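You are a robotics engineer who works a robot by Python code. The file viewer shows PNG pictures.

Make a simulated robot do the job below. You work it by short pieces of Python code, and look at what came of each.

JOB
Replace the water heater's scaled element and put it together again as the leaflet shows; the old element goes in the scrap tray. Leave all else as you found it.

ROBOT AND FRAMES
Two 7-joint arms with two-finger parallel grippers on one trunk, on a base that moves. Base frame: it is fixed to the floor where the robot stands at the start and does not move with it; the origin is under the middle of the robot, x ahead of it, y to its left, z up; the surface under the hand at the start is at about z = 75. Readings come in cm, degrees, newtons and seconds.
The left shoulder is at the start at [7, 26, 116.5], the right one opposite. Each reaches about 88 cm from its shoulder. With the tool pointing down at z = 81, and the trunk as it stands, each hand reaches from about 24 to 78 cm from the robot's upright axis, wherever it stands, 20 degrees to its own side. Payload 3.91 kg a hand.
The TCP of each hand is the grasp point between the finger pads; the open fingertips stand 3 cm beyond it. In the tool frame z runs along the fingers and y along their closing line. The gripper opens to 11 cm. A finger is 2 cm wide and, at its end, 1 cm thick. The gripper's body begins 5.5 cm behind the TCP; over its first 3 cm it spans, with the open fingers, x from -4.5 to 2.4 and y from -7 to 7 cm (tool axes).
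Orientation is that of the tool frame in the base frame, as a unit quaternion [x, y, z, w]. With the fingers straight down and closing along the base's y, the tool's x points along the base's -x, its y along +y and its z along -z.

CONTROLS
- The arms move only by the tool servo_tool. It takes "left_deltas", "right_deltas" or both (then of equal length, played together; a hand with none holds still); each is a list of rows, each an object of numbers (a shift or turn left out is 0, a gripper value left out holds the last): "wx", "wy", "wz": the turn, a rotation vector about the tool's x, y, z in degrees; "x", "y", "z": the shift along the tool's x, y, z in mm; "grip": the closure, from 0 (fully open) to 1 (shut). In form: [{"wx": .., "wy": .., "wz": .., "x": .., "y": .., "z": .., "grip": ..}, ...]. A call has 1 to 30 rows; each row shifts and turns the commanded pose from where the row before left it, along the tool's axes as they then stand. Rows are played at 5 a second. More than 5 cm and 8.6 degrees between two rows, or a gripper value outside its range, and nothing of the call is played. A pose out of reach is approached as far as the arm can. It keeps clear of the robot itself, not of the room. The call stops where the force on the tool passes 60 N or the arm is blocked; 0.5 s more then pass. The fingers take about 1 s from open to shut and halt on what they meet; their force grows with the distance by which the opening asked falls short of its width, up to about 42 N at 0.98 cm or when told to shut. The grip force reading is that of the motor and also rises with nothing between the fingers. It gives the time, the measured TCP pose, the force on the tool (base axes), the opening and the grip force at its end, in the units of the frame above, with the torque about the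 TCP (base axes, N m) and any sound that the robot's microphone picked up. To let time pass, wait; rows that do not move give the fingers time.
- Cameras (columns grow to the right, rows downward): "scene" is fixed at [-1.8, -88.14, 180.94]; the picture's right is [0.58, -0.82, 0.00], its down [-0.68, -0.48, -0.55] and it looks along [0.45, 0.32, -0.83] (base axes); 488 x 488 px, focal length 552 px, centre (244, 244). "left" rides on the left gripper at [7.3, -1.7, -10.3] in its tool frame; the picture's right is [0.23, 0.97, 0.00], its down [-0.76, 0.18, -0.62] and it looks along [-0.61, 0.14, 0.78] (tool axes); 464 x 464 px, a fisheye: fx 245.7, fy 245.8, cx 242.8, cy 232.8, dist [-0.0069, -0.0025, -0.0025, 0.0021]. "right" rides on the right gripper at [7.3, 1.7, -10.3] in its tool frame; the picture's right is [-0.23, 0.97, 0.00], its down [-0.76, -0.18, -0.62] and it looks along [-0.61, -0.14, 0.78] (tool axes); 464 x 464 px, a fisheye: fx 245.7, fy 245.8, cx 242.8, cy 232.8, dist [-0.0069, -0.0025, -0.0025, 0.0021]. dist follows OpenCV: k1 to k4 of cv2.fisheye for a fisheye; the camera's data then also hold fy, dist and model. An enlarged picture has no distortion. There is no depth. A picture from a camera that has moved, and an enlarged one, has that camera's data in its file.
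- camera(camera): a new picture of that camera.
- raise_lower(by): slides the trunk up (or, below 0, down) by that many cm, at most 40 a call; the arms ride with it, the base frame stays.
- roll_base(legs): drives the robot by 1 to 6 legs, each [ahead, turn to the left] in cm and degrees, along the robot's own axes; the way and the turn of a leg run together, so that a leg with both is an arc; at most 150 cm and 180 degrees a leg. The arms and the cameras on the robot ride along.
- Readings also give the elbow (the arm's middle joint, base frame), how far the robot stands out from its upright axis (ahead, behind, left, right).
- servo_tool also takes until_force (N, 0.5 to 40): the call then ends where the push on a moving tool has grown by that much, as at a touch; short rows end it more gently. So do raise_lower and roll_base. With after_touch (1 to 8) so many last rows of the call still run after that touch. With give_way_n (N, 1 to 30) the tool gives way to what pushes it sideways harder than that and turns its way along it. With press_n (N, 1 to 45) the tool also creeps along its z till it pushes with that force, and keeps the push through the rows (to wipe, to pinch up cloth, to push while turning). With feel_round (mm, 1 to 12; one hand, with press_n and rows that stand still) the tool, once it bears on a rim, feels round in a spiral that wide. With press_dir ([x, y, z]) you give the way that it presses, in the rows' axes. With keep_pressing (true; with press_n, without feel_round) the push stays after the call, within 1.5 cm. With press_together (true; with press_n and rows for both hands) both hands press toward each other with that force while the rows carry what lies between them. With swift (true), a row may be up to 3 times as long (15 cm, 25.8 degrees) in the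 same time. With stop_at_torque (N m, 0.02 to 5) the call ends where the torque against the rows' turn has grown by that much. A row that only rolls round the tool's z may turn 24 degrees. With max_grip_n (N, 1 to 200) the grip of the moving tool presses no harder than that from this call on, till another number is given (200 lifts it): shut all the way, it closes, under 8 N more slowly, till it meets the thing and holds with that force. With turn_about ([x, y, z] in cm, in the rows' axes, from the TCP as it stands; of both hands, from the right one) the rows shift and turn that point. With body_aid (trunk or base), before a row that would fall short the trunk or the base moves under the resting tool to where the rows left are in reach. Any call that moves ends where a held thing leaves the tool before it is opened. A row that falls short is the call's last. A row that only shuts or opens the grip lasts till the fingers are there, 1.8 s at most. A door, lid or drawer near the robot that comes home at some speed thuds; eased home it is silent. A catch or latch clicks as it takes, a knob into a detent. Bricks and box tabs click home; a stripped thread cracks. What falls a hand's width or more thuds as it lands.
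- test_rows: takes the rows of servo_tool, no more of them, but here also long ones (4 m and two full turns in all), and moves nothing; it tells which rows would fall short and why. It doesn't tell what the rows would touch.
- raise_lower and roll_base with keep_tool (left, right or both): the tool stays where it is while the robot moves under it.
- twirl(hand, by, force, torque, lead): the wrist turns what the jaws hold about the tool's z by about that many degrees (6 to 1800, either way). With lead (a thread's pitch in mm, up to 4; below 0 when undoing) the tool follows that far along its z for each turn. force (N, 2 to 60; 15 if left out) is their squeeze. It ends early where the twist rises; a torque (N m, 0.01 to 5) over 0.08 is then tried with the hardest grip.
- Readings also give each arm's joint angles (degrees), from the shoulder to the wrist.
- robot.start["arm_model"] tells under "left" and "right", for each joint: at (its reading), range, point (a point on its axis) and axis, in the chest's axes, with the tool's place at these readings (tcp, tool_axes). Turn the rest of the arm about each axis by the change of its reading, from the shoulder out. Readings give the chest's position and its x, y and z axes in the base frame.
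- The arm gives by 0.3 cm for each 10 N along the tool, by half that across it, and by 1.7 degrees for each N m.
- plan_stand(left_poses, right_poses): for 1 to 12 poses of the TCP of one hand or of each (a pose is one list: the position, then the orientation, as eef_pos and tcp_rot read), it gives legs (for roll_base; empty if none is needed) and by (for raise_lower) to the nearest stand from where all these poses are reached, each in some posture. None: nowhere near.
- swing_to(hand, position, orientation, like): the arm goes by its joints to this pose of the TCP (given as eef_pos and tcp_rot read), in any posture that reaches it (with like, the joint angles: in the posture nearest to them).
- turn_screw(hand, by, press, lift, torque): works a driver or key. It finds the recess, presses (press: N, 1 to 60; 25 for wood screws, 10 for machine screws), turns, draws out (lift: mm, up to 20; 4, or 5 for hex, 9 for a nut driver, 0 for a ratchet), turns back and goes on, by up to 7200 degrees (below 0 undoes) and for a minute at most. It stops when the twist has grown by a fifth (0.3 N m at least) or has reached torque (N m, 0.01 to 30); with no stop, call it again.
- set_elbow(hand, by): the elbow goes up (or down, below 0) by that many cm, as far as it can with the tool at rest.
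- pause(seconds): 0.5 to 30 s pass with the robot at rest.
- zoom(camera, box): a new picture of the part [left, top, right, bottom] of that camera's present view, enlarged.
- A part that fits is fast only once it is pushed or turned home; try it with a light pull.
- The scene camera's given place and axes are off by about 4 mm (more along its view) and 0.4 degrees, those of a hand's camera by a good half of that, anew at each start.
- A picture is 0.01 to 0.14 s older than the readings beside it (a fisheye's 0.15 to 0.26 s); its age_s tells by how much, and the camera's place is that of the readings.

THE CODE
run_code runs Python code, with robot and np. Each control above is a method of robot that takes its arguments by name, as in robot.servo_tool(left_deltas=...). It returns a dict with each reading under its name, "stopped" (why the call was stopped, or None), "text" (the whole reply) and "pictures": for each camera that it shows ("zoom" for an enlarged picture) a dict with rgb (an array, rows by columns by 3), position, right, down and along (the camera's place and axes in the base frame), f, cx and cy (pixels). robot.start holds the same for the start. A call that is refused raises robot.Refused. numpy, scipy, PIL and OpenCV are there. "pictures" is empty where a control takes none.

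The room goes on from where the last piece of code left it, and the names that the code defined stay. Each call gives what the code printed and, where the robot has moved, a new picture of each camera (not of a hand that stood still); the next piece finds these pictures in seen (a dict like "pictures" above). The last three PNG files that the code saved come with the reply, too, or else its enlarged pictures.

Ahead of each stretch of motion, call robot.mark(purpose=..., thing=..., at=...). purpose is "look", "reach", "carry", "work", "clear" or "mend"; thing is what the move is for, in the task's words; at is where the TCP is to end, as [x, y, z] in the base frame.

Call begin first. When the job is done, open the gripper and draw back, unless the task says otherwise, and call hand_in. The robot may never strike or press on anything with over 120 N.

Request:
begin()

```text
The code runs in /workdir/runs/start0.
time: 0.0
left_eef_pos: [60.59, 14.96, 112.81]
left_tcp_rot: [-0.001, 1.0, -0.001, -0.001]
left_contact_force: [-0.5, 0.2, 1.0]
left_wrist_torque: [-0.01, 0.01, 0.02]
left_gripper_width: 11.0
left_grip_force: 0.1
left_joint angles: [125.6, 5.4, -121.3, 63.7, -83.6, 43.3, 140.7]
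left_elbow: [38.66, 26.93, 137.2]
right_eef_pos: [44.02, -29.03, 120.82]
right_tcp_rot: [0.0, 1.0, 0.001, 0.0]
right_contact_force: [0.6, -0.3, -0.8]
right_wrist_torque: [0.04, 0.01, 0.03]
right_gripper_width: 10.99
right_grip_force: 0.0
right_joint angles: [-28.7, 146.7, 56.9, 107.3, -82.8, 47.9, 151.9]
right_elbow: [24.37, -44.55, 144.74]
trunk travel left (down, up): [-67.5, 26.5]
robot x, y, heading: [0.1, 0.02, -0.1]
stands out: [66.0, 28.4, 35.2, 52.5]
chest position: [-0.02, -0.08, 116.43]
chest axes: [[1.0, 0.0, -0.0002], [0.0, 1.0, 0.0001], [0.0002, -0.0001, 1.0]]
at 0 s; pictures: scene, right, left
```

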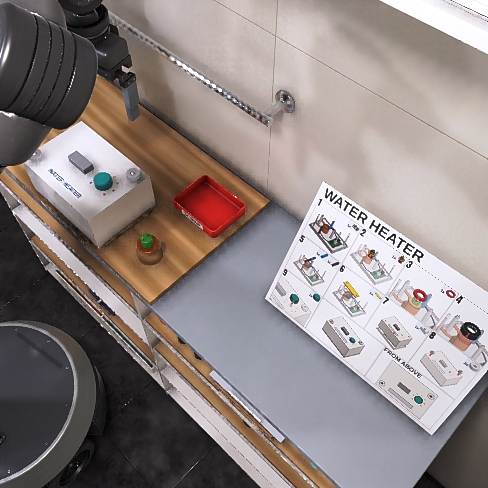

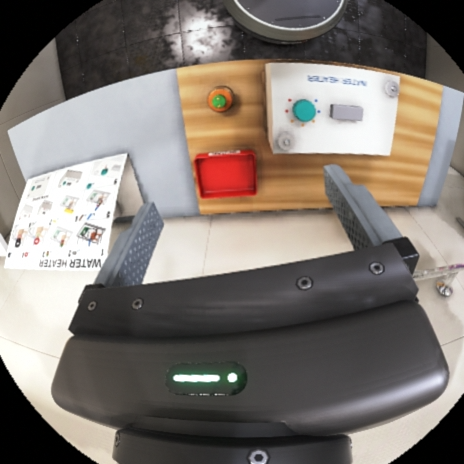

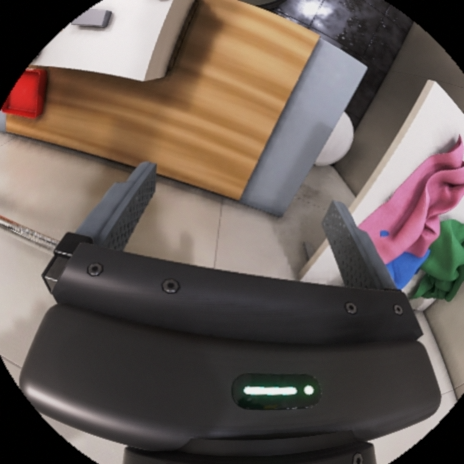

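```python
from PIL import Image
import os
print(os.getcwd())
print(robot.start.keys())
def save(r,name,scale=1):
    p=r['pictures']; k=list(p.keys())[0]
    im=Image.fromarray(p[k]['rgb'])
    if scale!=1: im=im.resize((int(im.width*scale),int(im.height*scale)),Image.LANCZOS)
    im.save(name); return p[k]
r=robot.zoom(camera='scene',box=[255,175,488,440]); print(r['text']); z0=save(r,'a.png',2); print(z0['rgb'].shape)
r=robot.zoom(camera='scene',box=[10,110,180,280]); z1=save(r,'b.png',2)
r=robot.zoom(camera='right',box=[190,40,410,220]); z2=save(r,'c.png',2)
```

```text
/workdir/runs/start0
dict_keys(['stopped', 'text', 'time', 'left_eef_pos', 'left_tcp_rot', 'left_contact_force', 'left_wrist_torque', 'left_gripper_width', 'left_grip_force', 'left_joint angles', 'left_elbow', 'right_eef_pos', 'right_tcp_rot', 'right_contact_force', 'right_wrist_torque', 'right_gripper_width', 'right_grip_force', 'right_joint angles', 'right_elbow', 'trunk travel left (down, up)', 'robot x, y, heading', 'stands out', 'chest position', 'chest axes', 'pictures', 'arm_model'])
1.84 times; it has an f, cx and cy of its own
(488, 488, 3)
at 0 s; pictures: a.png, b.png, c.png
```

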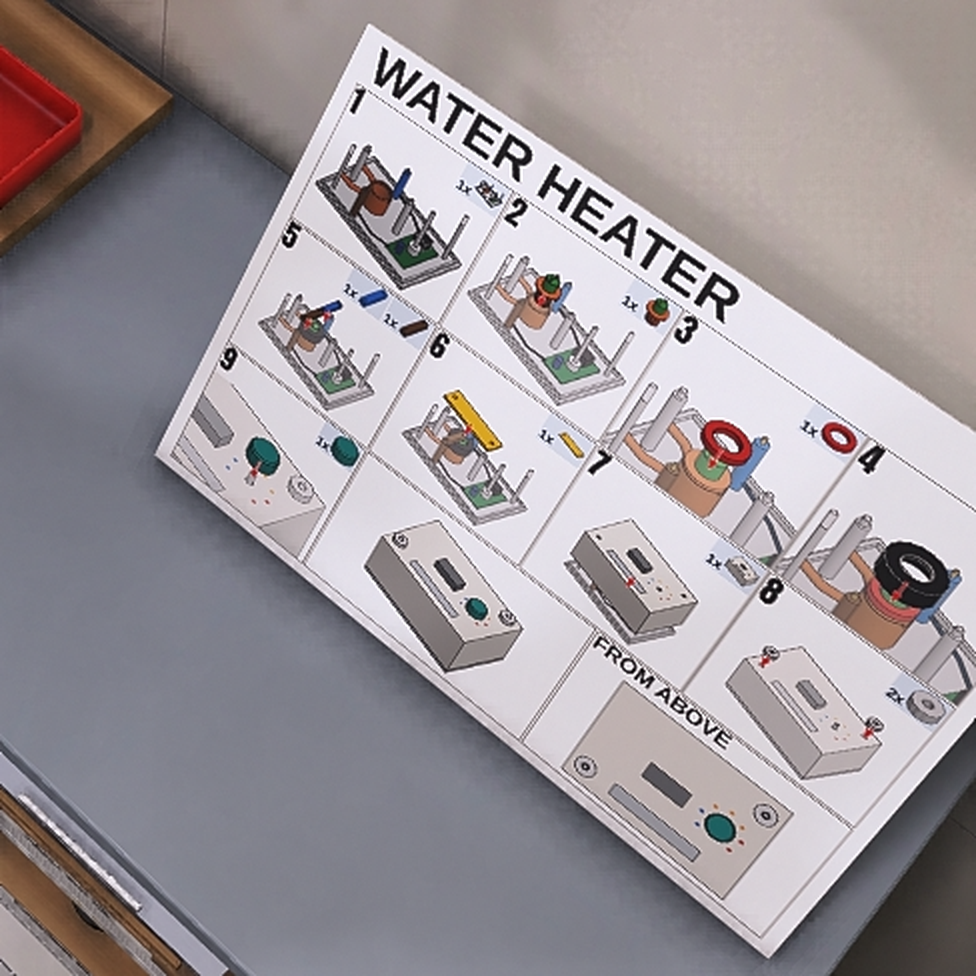

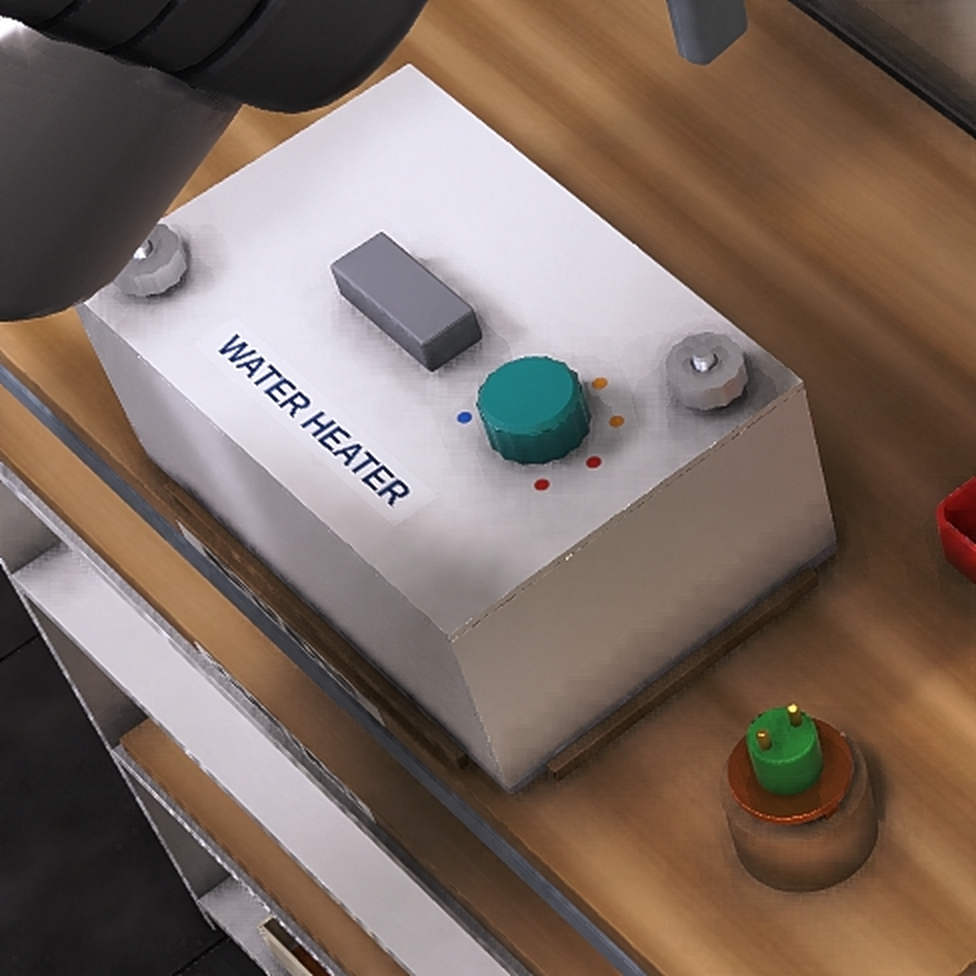

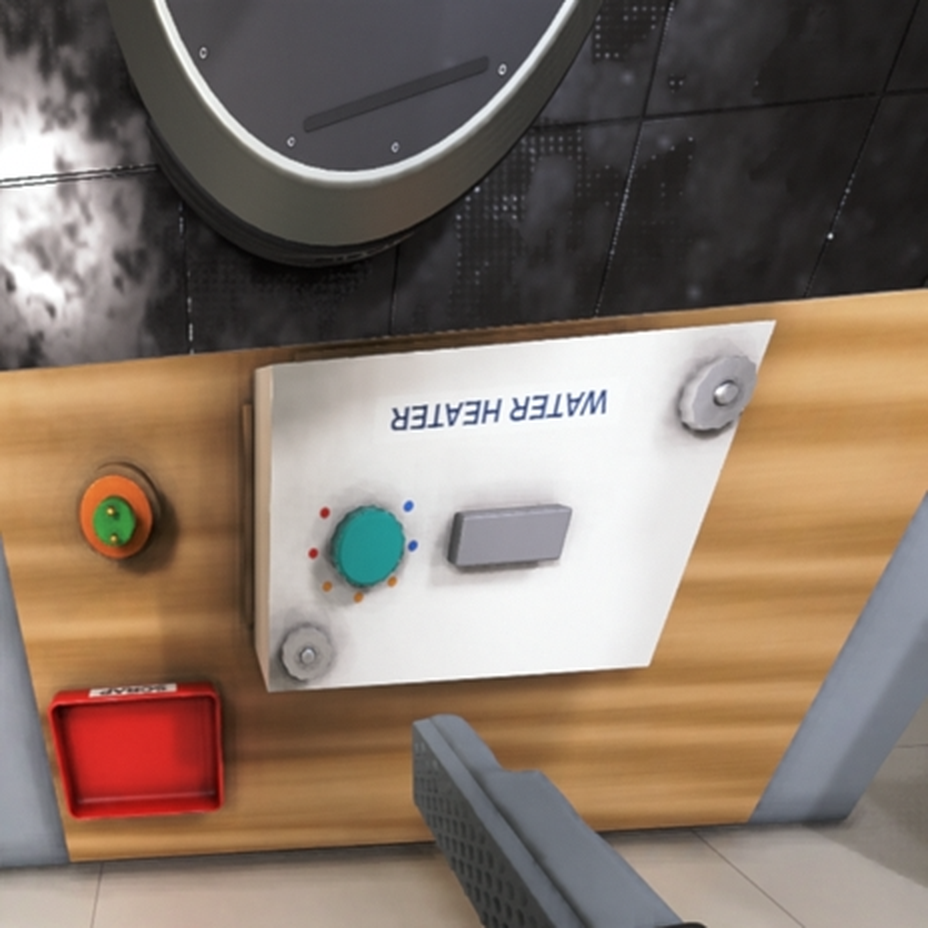

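```python
import cv2
S0=robot.start['pictures']['scene']
print({k:v for k,v in S0.items() if k!='rgb'})
print({k:v for k,v in z0.items() if k!='rgb'})
print({k:v for k,v in robot.start['pictures']['right'].items() if k!='rgb'})
print({k:v for k,v in z2.items() if k!='rgb'})
def Rcam(p): return np.array([p['right'],p['down'],p['along']],float)
def ray(p,u,v):
    x=(u-p['cx'])/p['f']; y=(v-p['cy'])/p.get('fy',p['f'])
    if p.get('dist') is not None and 'dist' in p:
        k=p['dist']; td=np.hypot(x,y); t=td
        for _ in range(20):
            t=td/(1+k[0]*t**2+k[1]*t**4+k[2]*t**6+k[3]*t**8)
        d=np.array([np.sin(t)*x/max(td,1e-9),np.sin(t)*y/max(td,1e-9),np.cos(t)])
    else: d=np.array([x,y,1.0])
    d=d@Rcam(p); return d/np.linalg.norm(d)
def proj(p,P):
    P=np.asarray(P,float); c=(P-np.array(p['position']))@Rcam(p).T
    if p.get('dist') is not None:
        k=p['dist']; rr=np.hypot(c[...,0],c[...,1]); t=np.arctan2(rr,c[...,2])
        td=t*(1+k[0]*t**2+k[1]*t**4+k[2]*t**6+k[3]*t**8)
        x=c[...,0]/np.maximum(rr,1e-9)*td; y=c[...,1]/np.maximum(rr,1e-9)*td
    else: x=c[...,0]/c[...,2]; y=c[...,1]/c[...,2]
    return np.stack([x*p['f']+p['cx'],y*p.get('fy',p['f'])+p['cy']],-1)
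def onz(p,u,v,z):
    d=ray(p,u,v); o=np.array(p['position']); return o+d*(z-o[2])/d[2]
def tri(*obs):
    A=np.zeros((3,3)); b=np.zeros(3); L=[]
    for p,u,v in obs:
        d=ray(p,u,v); o=np.array(p['position']); M=np.eye(3)-np.outer(d,d); A+=M; b+=M@o; L.append((M,o))
    X=np.linalg.solve(A,b); return X,[round(float(np.linalg.norm(M@(X-o))),2) for M,o in L]
def zoom(cam,box):
    return robot.zoom(camera=cam,box=[float(b) for b in box])['pictures']['zoom']
big=np.zeros((488*6,488*6,3),np.uint8)
uu,vv=np.meshgrid(np.arange(488*6),np.arange(488*6))
for x0 in [255,330,405]:
    for y0 in [175,250,325,400]:
        z=zoom('scene',[x0,y0,x0+81,y0+81])
        K=np.array([[S0['f']*6,0,S0['cx']*6],[0,S0['f']*6,S0['cy']*6],[0,0,1]])
        Kz=np.array([[z['f'],0,z['cx']],[0,z['f'],z['cy']],[0,0,1]])
        H=K@Rcam(S0)@Rcam(z).T@np.linalg.inv(Kz)
        w=cv2.warpPerspective(z['rgb'],H,(488*6,488*6),flags=cv2.INTER_CUBIC)
        m=cv2.warpPerspective(np.pad(np.full((482,482),255,np.uint8),3),H,(488*6,488*6))
        big[m>250]=w[m>250]
Image.fromarray(big[1000:2700,1500:]).save('a.png')
```

```text
{'position': array([ -1.8 , -88.14, 180.94]), 'right': array([ 0.5756, -0.8178,  0.    ]), 'down': array([-0.6804, -0.4789, -0.5547]), 'along': array([ 0.4537,  0.3193, -0.832 ]), 'f': 552.1, 'cx': 244.0, 'cy': 244.0, 'age_s': 0.043}
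{'position': array([ -1.8 , -88.14, 180.94]), 'right': array([ 0.5756, -0.8178,  0.    ]), 'down': array([-0.6804, -0.4789, -0.5547]), 'along': array([ 0.4537,  0.3193, -0.832 ]), 'f': 1016.7, 'cx': 38.7, 'cy': 127.1, 'age_s': 0.043}
{'position': array([ 36.81, -27.21, 131.13]), 'right': array([2.270e-01, 9.739e-01, 3.000e-04]), 'down': array([ 0.7617, -0.1778,  0.623 ]), 'along': array([ 0.6067, -0.1413, -0.7822]), 'f': 245.7, 'cx': 242.8, 'cy': 232.8, 'fy': 245.8, 'dist': array([-0.0069, -0.0025, -0.0025,  0.0021]), 'model': 'fisheye', 'age_s': 0.21}
{'position': array([ 36.81, -27.21, 131.13]), 'right': array([2.270e-01, 9.739e-01, 3.000e-04]), 'down': array([ 0.7617, -0.1778,  0.623 ]), 'along': array([ 0.6067, -0.1413, -0.7822]), 'f': 325.8, 'cx': 91.7, 'cy': 454.9, 'age_s': 0.21}
at 0 s; pictures: a.png
```

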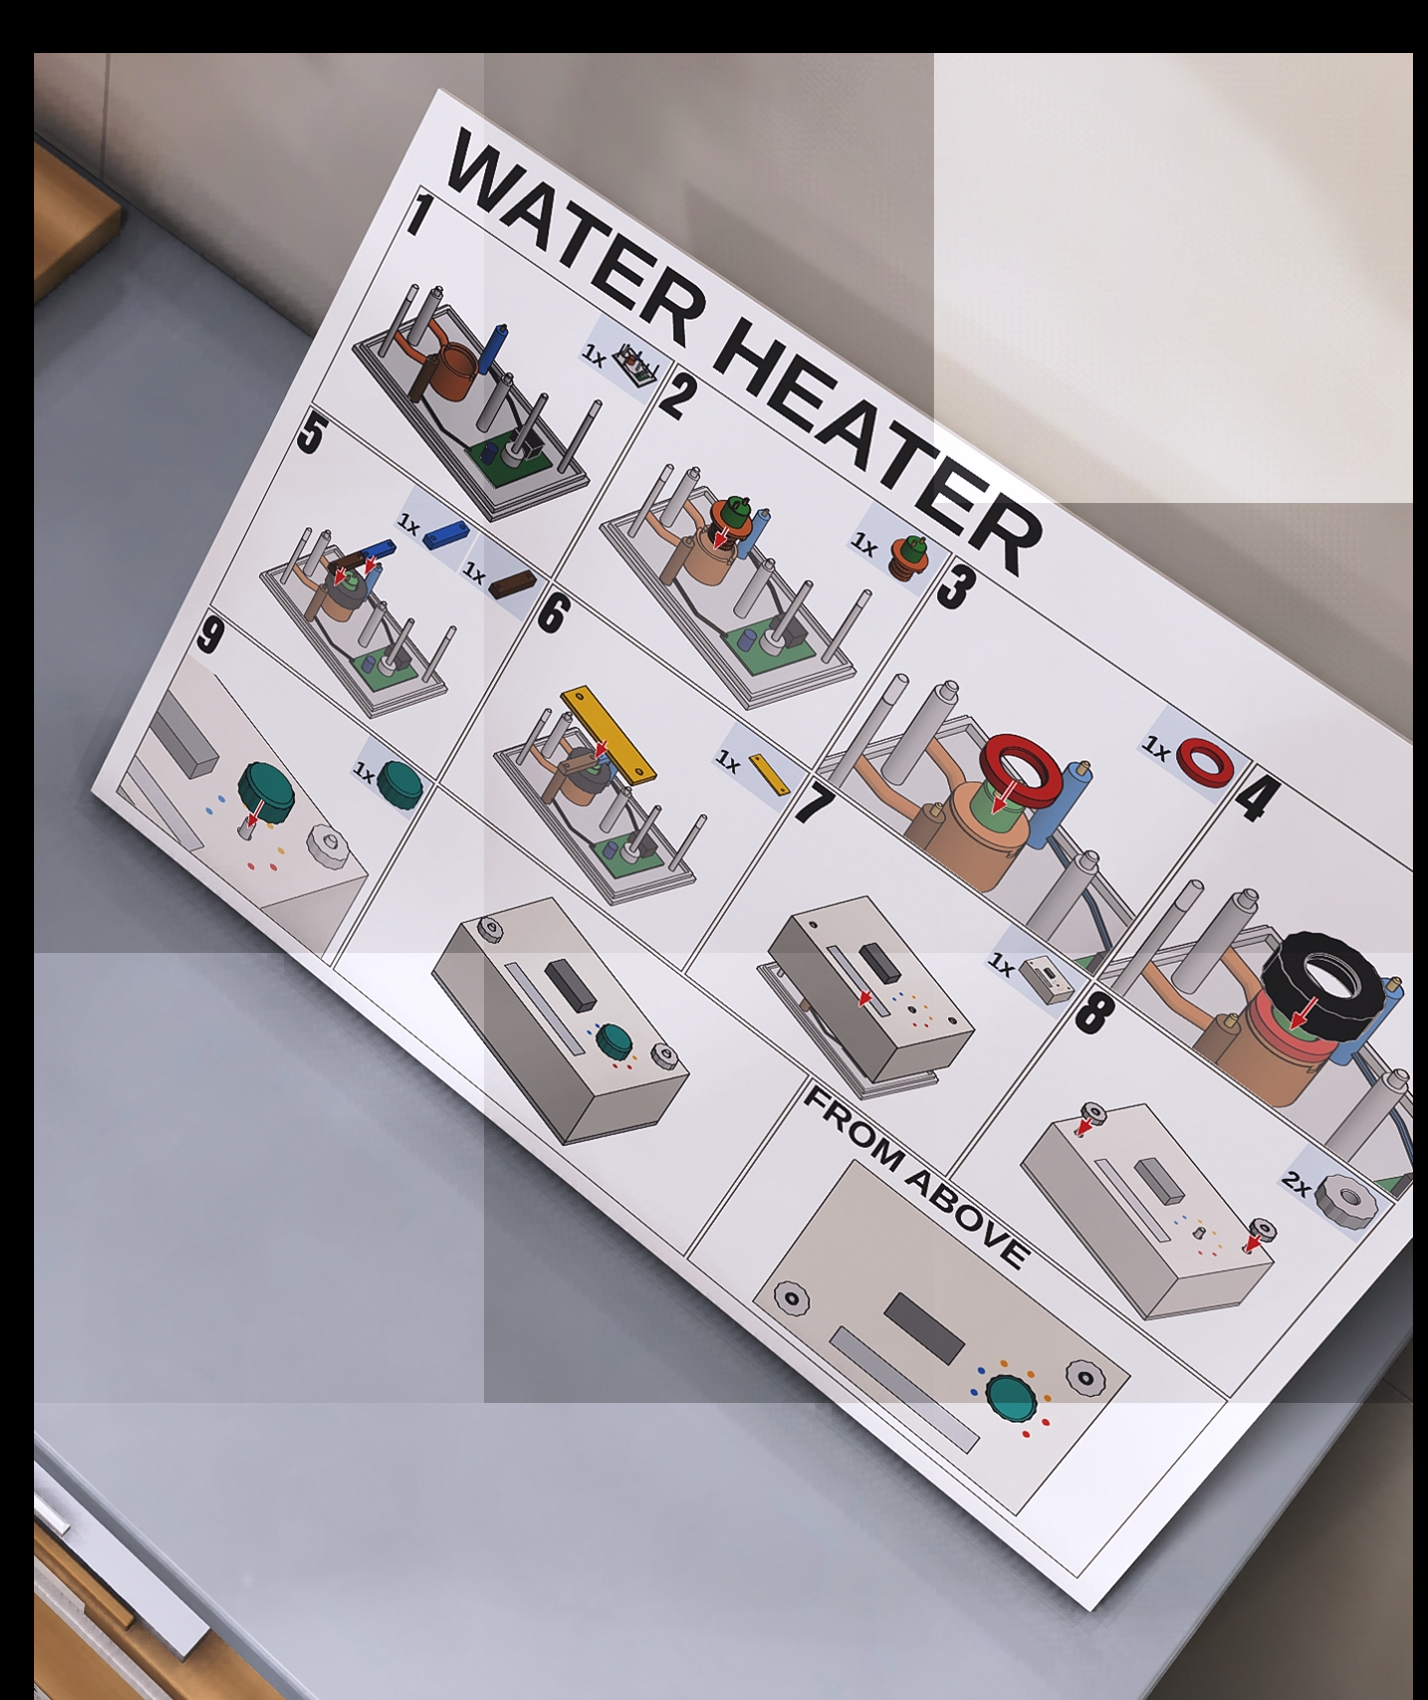

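```python
src=np.float32([[439,89],[1499,765],[1091,1610],[91,792]])+np.float32([1500,1000])
# top right corner estimate from line intersections
def isect(a,b,c,d):
    l1=np.cross([*a,1],[*b,1]); l2=np.cross([*c,1],[*d,1]); x=np.cross(l1,l2); return x[:2]/x[2]
tr=isect((439,89),(1412,694),(1091,1610),(1412,1241)); print(tr)
src[1]=tr+[1500,1000]
H=cv2.getPerspectiveTransform(src,np.float32([[0,0],[2800,0],[2800,2000],[0,2000]]))
L=cv2.warpPerspective(big,H,(2800,2000),flags=cv2.INTER_CUBIC)
Image.fromarray(L[200:1400,50:1450]).save('a.png')
Image.fromarray(L[200:1400,1380:2800]).save('b.png')
Image.fromarray(L[1300:,:]).resize((1800,450)).save('c.png')
```

```text
[1720.80907632  886.01386554]
at 0 s; pictures: a.png, b.png, c.png
```

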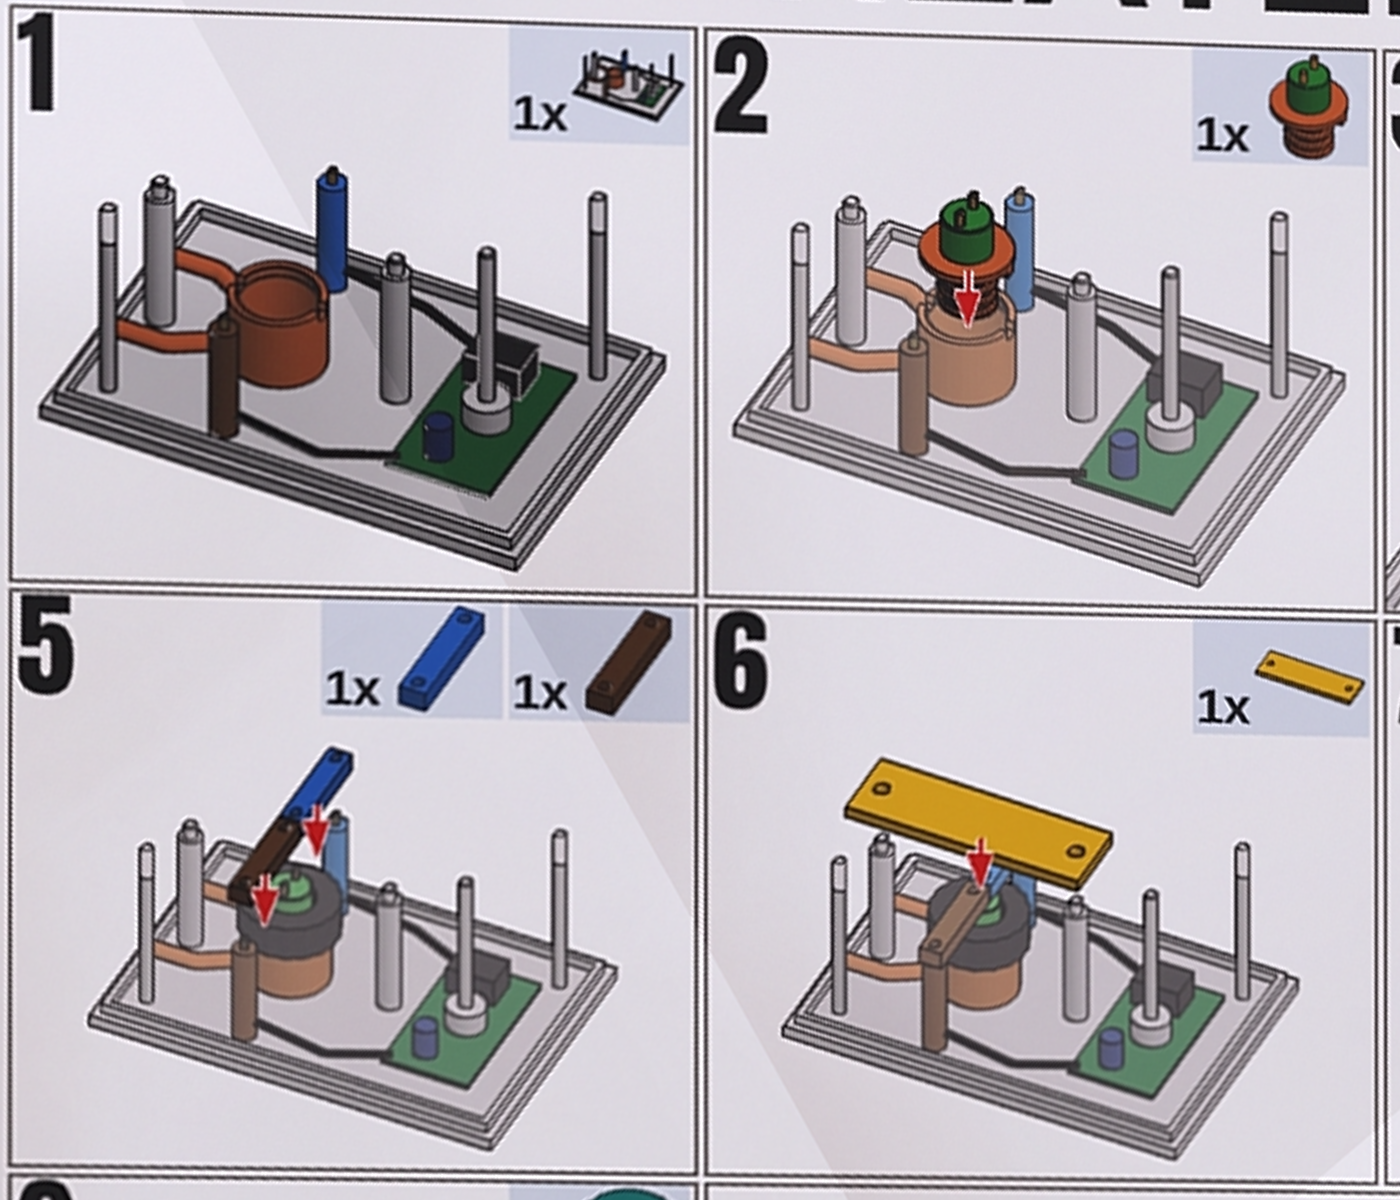

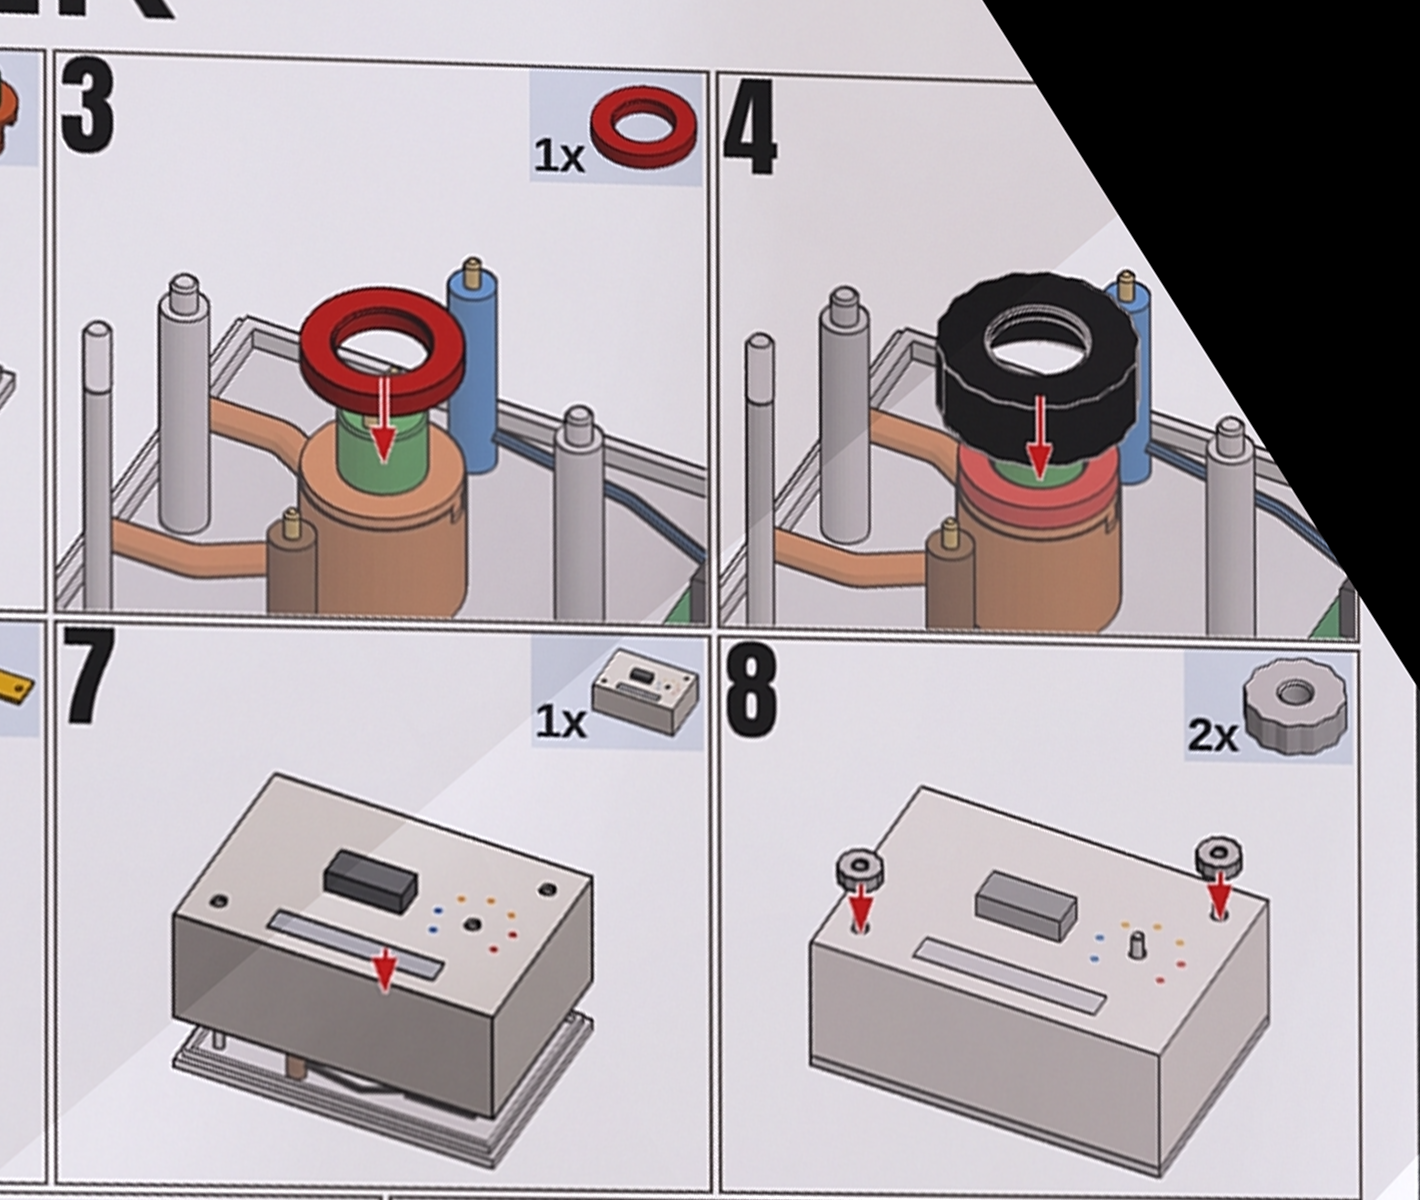

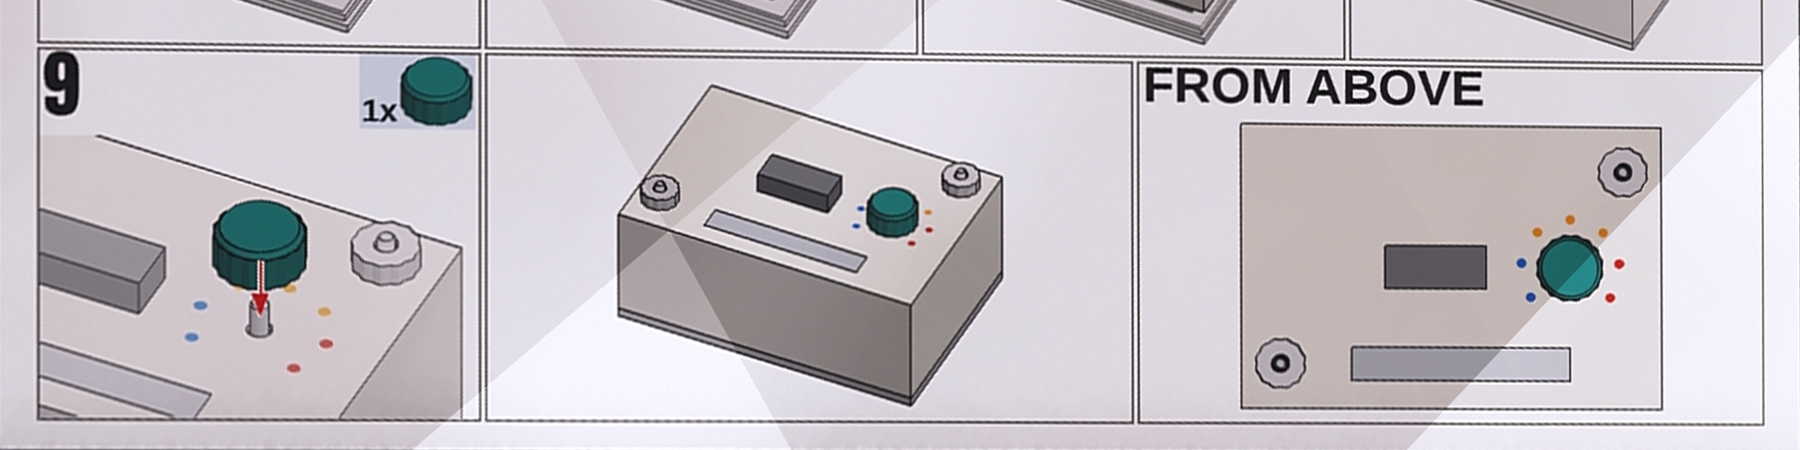

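```python
def show(z,name,s=2,grid=True,pts=None):
    im=cv2.resize(z['rgb'],None,fx=s,fy=s,interpolation=cv2.INTER_CUBIC)
    if pts is not None:
        for P in pts:
            u,v=proj(z,P); cv2.drawMarker(im,(int(round((u)*s)),int(round((v)*s))),(255,0,255),cv2.MARKER_CROSS,12,1)
    Image.fromarray(im).save(name)
sA=zoom('scene',[75,150,156,231]); show(sA,'a.png')
rA=zoom('right',[260,60,360,160]); show(rA,'b.png')
rB=zoom('right',[320,55,410,145]); show(rB,'c.png')
```

```text
at 0 s; pictures: a.png, b.png, c.png
```

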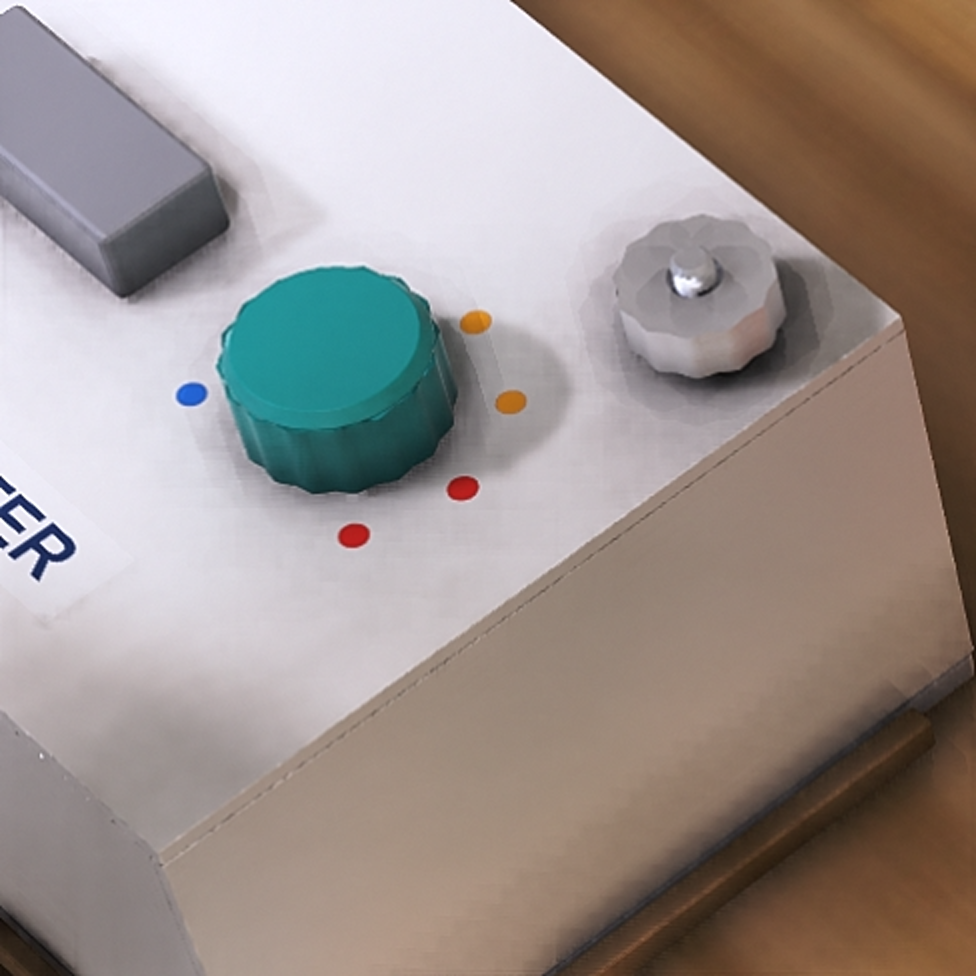

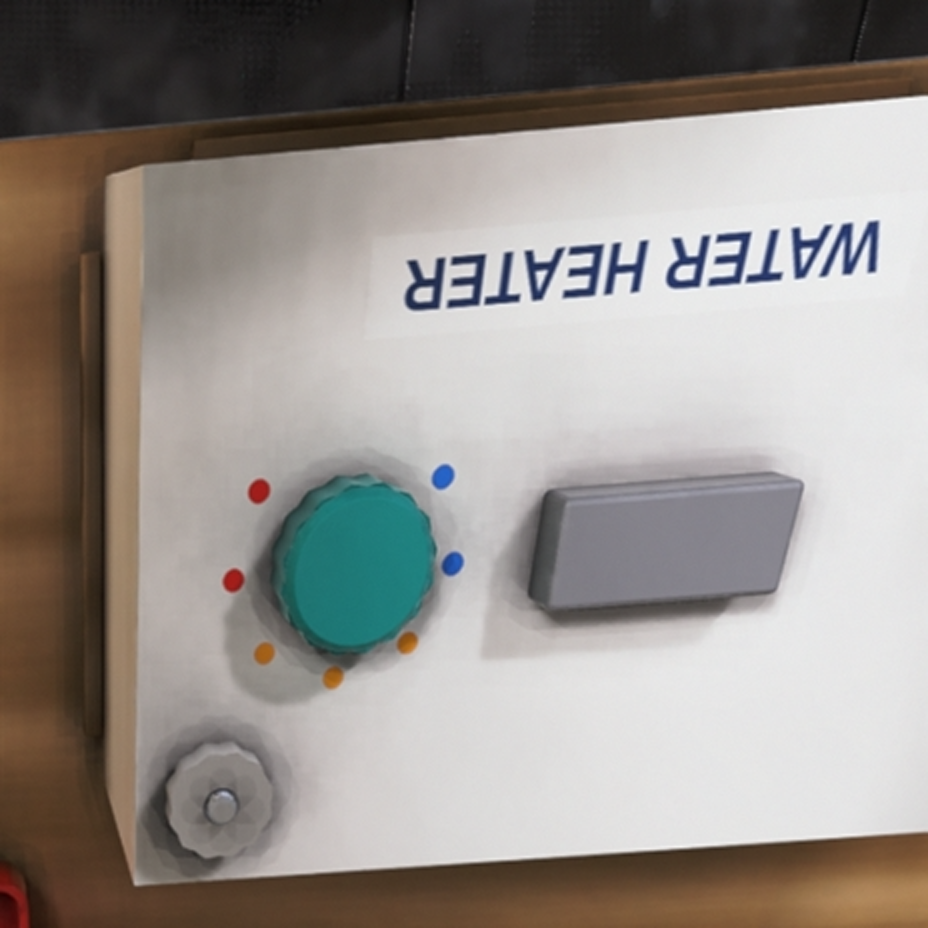

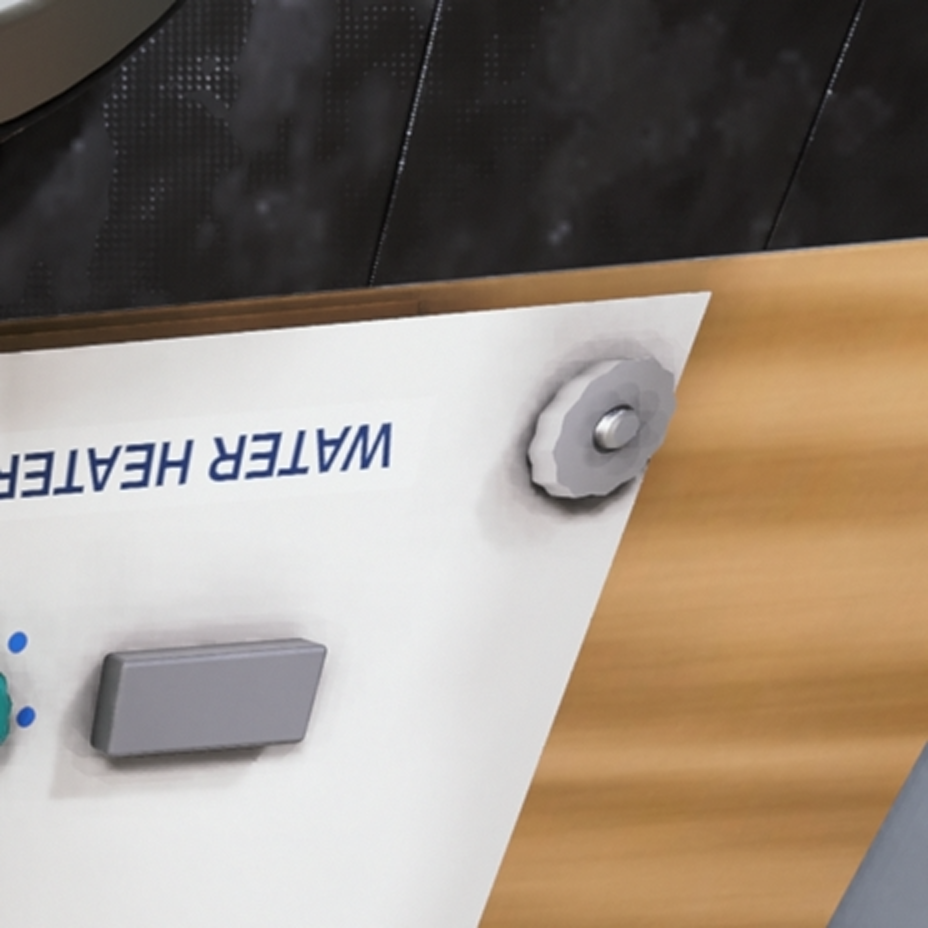

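```python
sB=zoom('scene',[18,118,99,199]); show(sB,'a.png')
sC=zoom('scene',[110,205,191,286]); show(sC,'b.png')
lA=zoom('left',[10,0,210,200]); show(lA,'c.png')
import json
print(robot.start['arm_model'])
```

```text
{'left': {'at': [125.55, 5.4, -121.35, 63.72, -83.65, 43.33, 140.68], 'range': [[-66.0, 170.0], [-23.0, 147.0], [-147.0, 147.0], [2.0, 144.0], [-84.0, 84.0], [-115.0, 115.0], [-172.0, 172.0]], 'point': [[6.98, 18.79, 0.01], [6.98, 26.03, 0.01], [16.17, 27.1, 6.58], [38.77, 26.95, 20.75], [56.49, 11.66, 20.99], [60.6, 15.03, 15.35], [60.6, 15.03, 9.85]], 'axis': [[0.0, -1.0, 0.0001], [-0.5816, 0.0001, 0.8135], [-0.8099, -0.0942, -0.579], [0.4568, 0.5179, -0.7233], [-0.5633, -0.4609, -0.6858], [-0.6337, 0.7735, 0.0007], [0.0009, -0.0001, 1.0]], 'slides': [False, False, False, False, False, False, False], 'tcp': [60.58, 15.03, -3.65], 'tool_axes': [[-1.0, -0.0001, 0.0009], [0.0, 1.0, 0.0001], [-0.0009, 0.0001, -1.0]]}, 'right': {'at': [-28.69, 146.68, 56.89, 107.31, -82.84, 47.91, 151.91], 'range': [[-66.0, 170.0], [-23.0, 147.0], [-147.0, 147.0], [2.0, 144.0], [-84.0, 84.0], [-115.0, 115.0], [-172.0, 172.0]], 'point': [[6.98, -18.77, 0.01], [6.98, -26.0, 0.01], [11.53, -32.24, 8.33], [24.33, -44.62, 28.19], [38.9, -26.3, 28.56], [43.98, -29.01, 23.37], [43.98, -29.0, 17.87]], 'axis': [[0.0, -1.0, 0.0001], [-0.8773, 0.0, 0.48], [0.4011, -0.5493, 0.7331], [-0.5909, 0.4564, 0.6652], [0.5911, -0.3162, 0.742], [0.4711, 0.8821, 0.0005], [0.0001, 0.0006, -1.0]], 'slides': [False, False, False, False, False, False, False], 'tcp': [43.98, -29.0, 4.37], 'tool_axes': [[-1.0, 0.0003, -0.0001], [0.0003, 1.0, 0.0006], [0.0001, 0.0006, -1.0]]}}
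at 0 s; pictures: a.png, b.png, c.png
```

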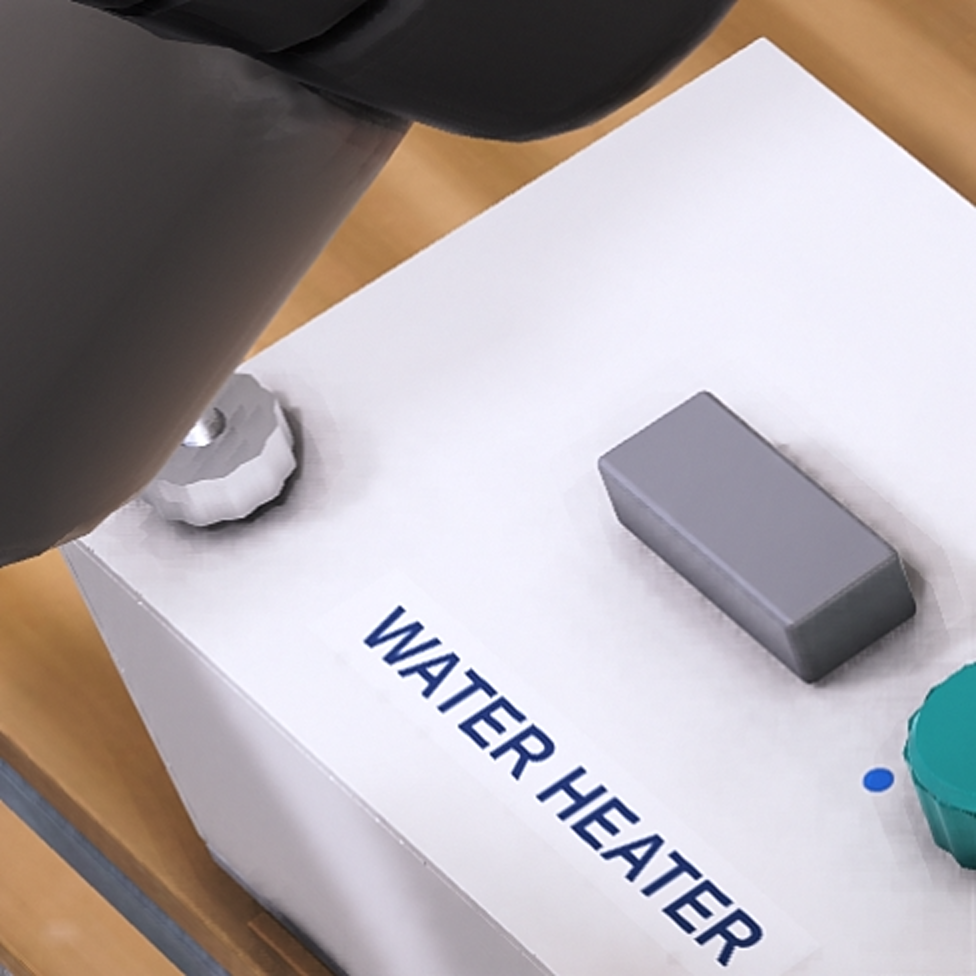

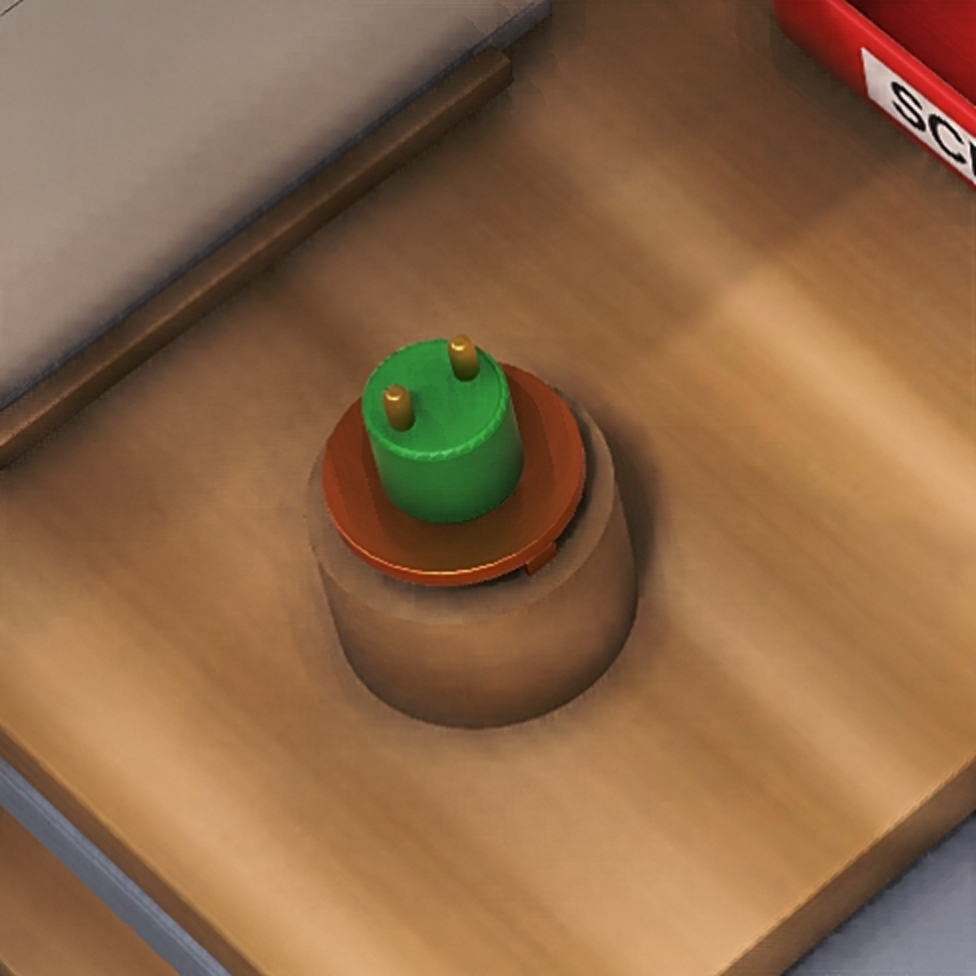

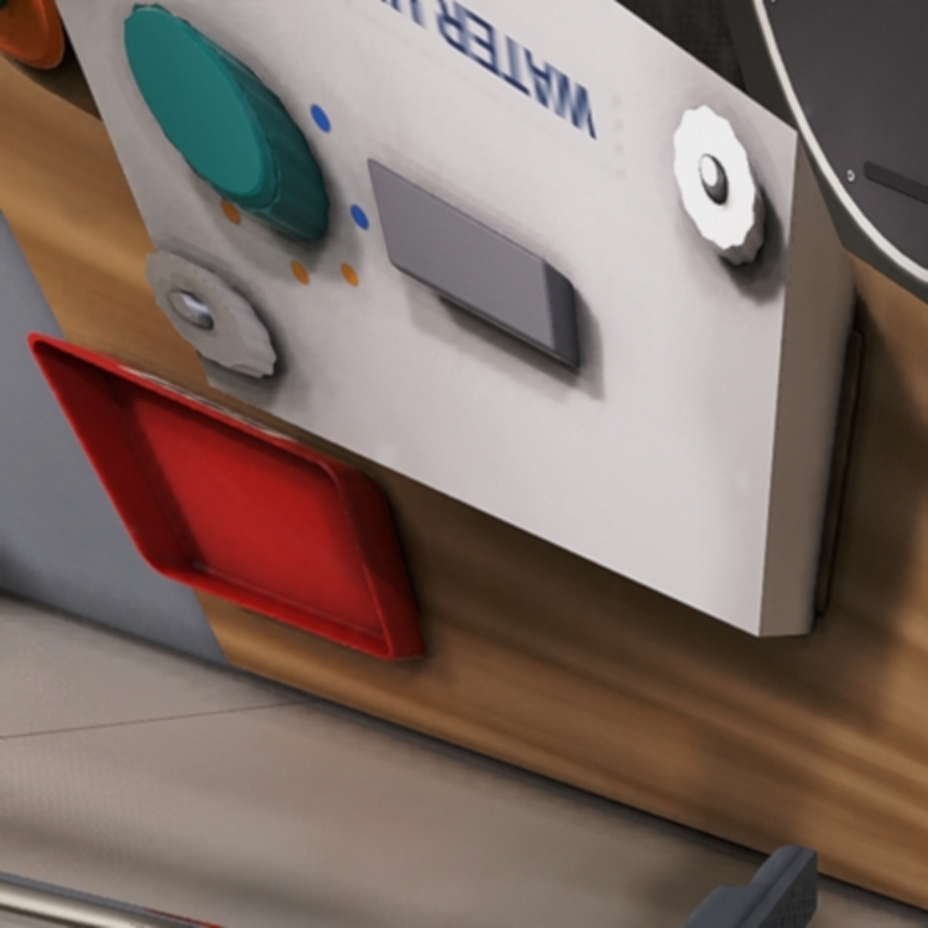

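```python
np.set_printoptions(precision=2,suppress=True,linewidth=150)
def T(name,*o):
    X,e=tri(*[(p,u/2,v/2) for p,u,v in o]); print(name,X,e); return X
T('blue1',(sA,191,394),(rA,443,476),(lA,321,118))
T('blue1 s r',(sA,191,394),(rA,443,476))
T('blue1 l r',(lA,321,118),(rA,443,476))
T('blue2',(rA,452,563),(lA,360,216))
T('or1',(rA,407,642),(lA,349,274))
T('or2',(sA,475,322),(rA,333,677),(lA,301,272))
T('or3',(sA,511,402),(rA,264,653),(lA,232,212))
T('red1',(sA,462,488),(rA,233,580))
T('red2',(sA,353,535),(rA,259,490))
T('studR',(sA,690,262),(rA,221,806),(lA,181,303))
T('studL',(rB,620,428),(lA,708,170))
T('cFR',(sA,903,318),(rA,135,885),(lA,208,385))
T('cNR',(sA,159,853),(rA,144,165))
T('cNL',(rB,711,292),(lA,797,132))
T('cFL',(sB,765,37),(z2,649,666),(lA,758,636))
T('h NR',(sB,790,624),(rA,566,495),(lA,369,159))
T('h NL',(sB,598,463),(rA,803,481),(lA,546,258))
T('h FL',(sB,706,391),(rA,778,591),(lA,556,348))
T('h FR',(sB,899,555),(rA,550,607),(lA,391,263))
T('knobtop',(sA,321,340),(rA,361,565),(lA,197,102))
T('pin near',(sC,393,391),(z2,111,511))
T('pin far',(sC,459,341),(z2,114,539))
R0=robot.start['pictures']['right'];L0=robot.start['pictures']['left']
for n,(u,v) in dict(boardNR=(149,305),boardFR=(270,201)).items(): print(n,onz(S0,u,v,75))
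for n,(u,v) in dict(bNR=(177,68),bFR=(199,213),bFL=(418,205),bNL=(442,83),tray1=(194,154),tray2=(255,151),tray3=(256,196),tray4=(200,198)).items(): print(n,onz(R0,u,v,75))
for n,(u,v) in dict(bFL=(240,199),bNL=(319,35),tFL=(281,217),tNL=(367,67)).items(): print(n,onz(L0,u,v,75))
T('boardFR',(S0,540,402),(z2,70,861),(lA,228,662))
```

```text
blue1 [ 44.01 -15.68  87.52] [1.0, 0.74, 0.28]
blue1 s r [ 44.17 -15.19  86.65] [0.84, 0.84]
blue1 l r [ 44.48 -15.81  87.77] [0.24, 0.24]
blue2 [ 46.57 -15.61  87.75] [0.23, 0.23]
or1 [ 48.28 -16.88  87.79] [0.19, 0.19]
or2 [ 48.26 -18.76  87.6 ] [1.0, 0.71, 0.3]
or3 [ 47.21 -20.59  87.6 ] [0.99, 0.7, 0.3]
red1 [ 45.23 -21.    87.11] [0.84, 0.84]
red2 [ 43.34 -20.05  86.91] [0.83, 0.83]
studR [ 50.49 -22.43  89.6 ] [0.97, 0.6, 0.37]
studL [42.79 -0.52 89.46] [0.31, 0.31]
cFR [ 52.86 -25.08  87.71] [1.01, 0.62, 0.39]
cNR [ 36.18 -21.97  86.46] [0.76, 0.76]
cNL [40.55  2.27 87.56] [0.33, 0.33]
cFL [56.91 -0.27 87.38] [1.12, 0.74, 0.37]
h NR [ 44.93 -13.08  89.15] [0.94, 0.66, 0.3]
h NL [45.84 -7.26 89.04] [0.99, 0.79, 0.22]
h FL [48.28 -7.62 89.11] [0.98, 0.79, 0.21]
h FR [ 47.38 -13.47  89.2 ] [1.0, 0.71, 0.31]
knobtop [ 45.22 -18.28  89.57] [0.92, 0.68, 0.25]
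pin near [ 40.78 -32.57  83.95] [0.77, 0.77]
pin far [ 42.27 -32.84  84.02] [0.78, 0.78]
boardNR [ 31.35 -39.86  75.  ]
boardFR [ 69.89 -45.42  75.  ]
bNR [ 32.7  -40.87  75.  ]
bFR [ 70.74 -47.6   75.  ]
bFL [82.03 20.36 75.  ]
bNL [42.91 25.63 75.  ]
tray1 [ 53.92 -43.32  75.  ]
tray2 [ 56.76 -28.86  75.  ]
tray3 [ 69.09 -31.16  75.  ]
tray4 [ 66.21 -45.77  75.  ]
bFL [81.38 19.21 75.  ]
bNL [42.54 25.15 75.  ]
tFL [83.99 29.94 75.  ]
tNL [44.79 36.36 75.  ]
boardFR [ 69.48 -46.3   77.17] [0.89, 0.5, 0.42]
at 0 s; pictures: none, as the robot has not moved
```

```python
from scipy.spatial.transform import Rotation as Rot, Slerp
st=dict(robot.start)
def pose(h,s=None):
    s=s or st
    return np.array(s[h+'_eef_pos'],float),Rot.from_quat(s[h+'_tcp_rot'])
def tool2base(h,P,s=None):
    p,R=pose(h,s); return p+R.apply(P)
tips=[[x,y,3] for x in(-1,1) for y in (-6.5,-5.5,5.5,6.5)]+[[x,y,0] for x in(-1,1) for y in (-5.5,5.5)]
f1=zoom('right',[305,150,385,230]); show(f1,'a.png',pts=tool2base('right',tips))
f2=zoom('right',[105,185,185,265]); show(f2,'b.png',pts=tool2base('right',tips))
f3=zoom('right',[384,220,464,300]); f4=zoom('scene',[100,10,310,220])
im=np.zeros((976,976+928,3),np.uint8)
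im[:,:976]=cv2.resize(f4['rgb'],None,fx=2,fy=2); im[:928,976:]=cv2.resize(f3['rgb'],None,fx=2,fy=2)
Image.fromarray(im).save('c.png')
```

```text
at 0 s; pictures: a.png, b.png, c.png
```

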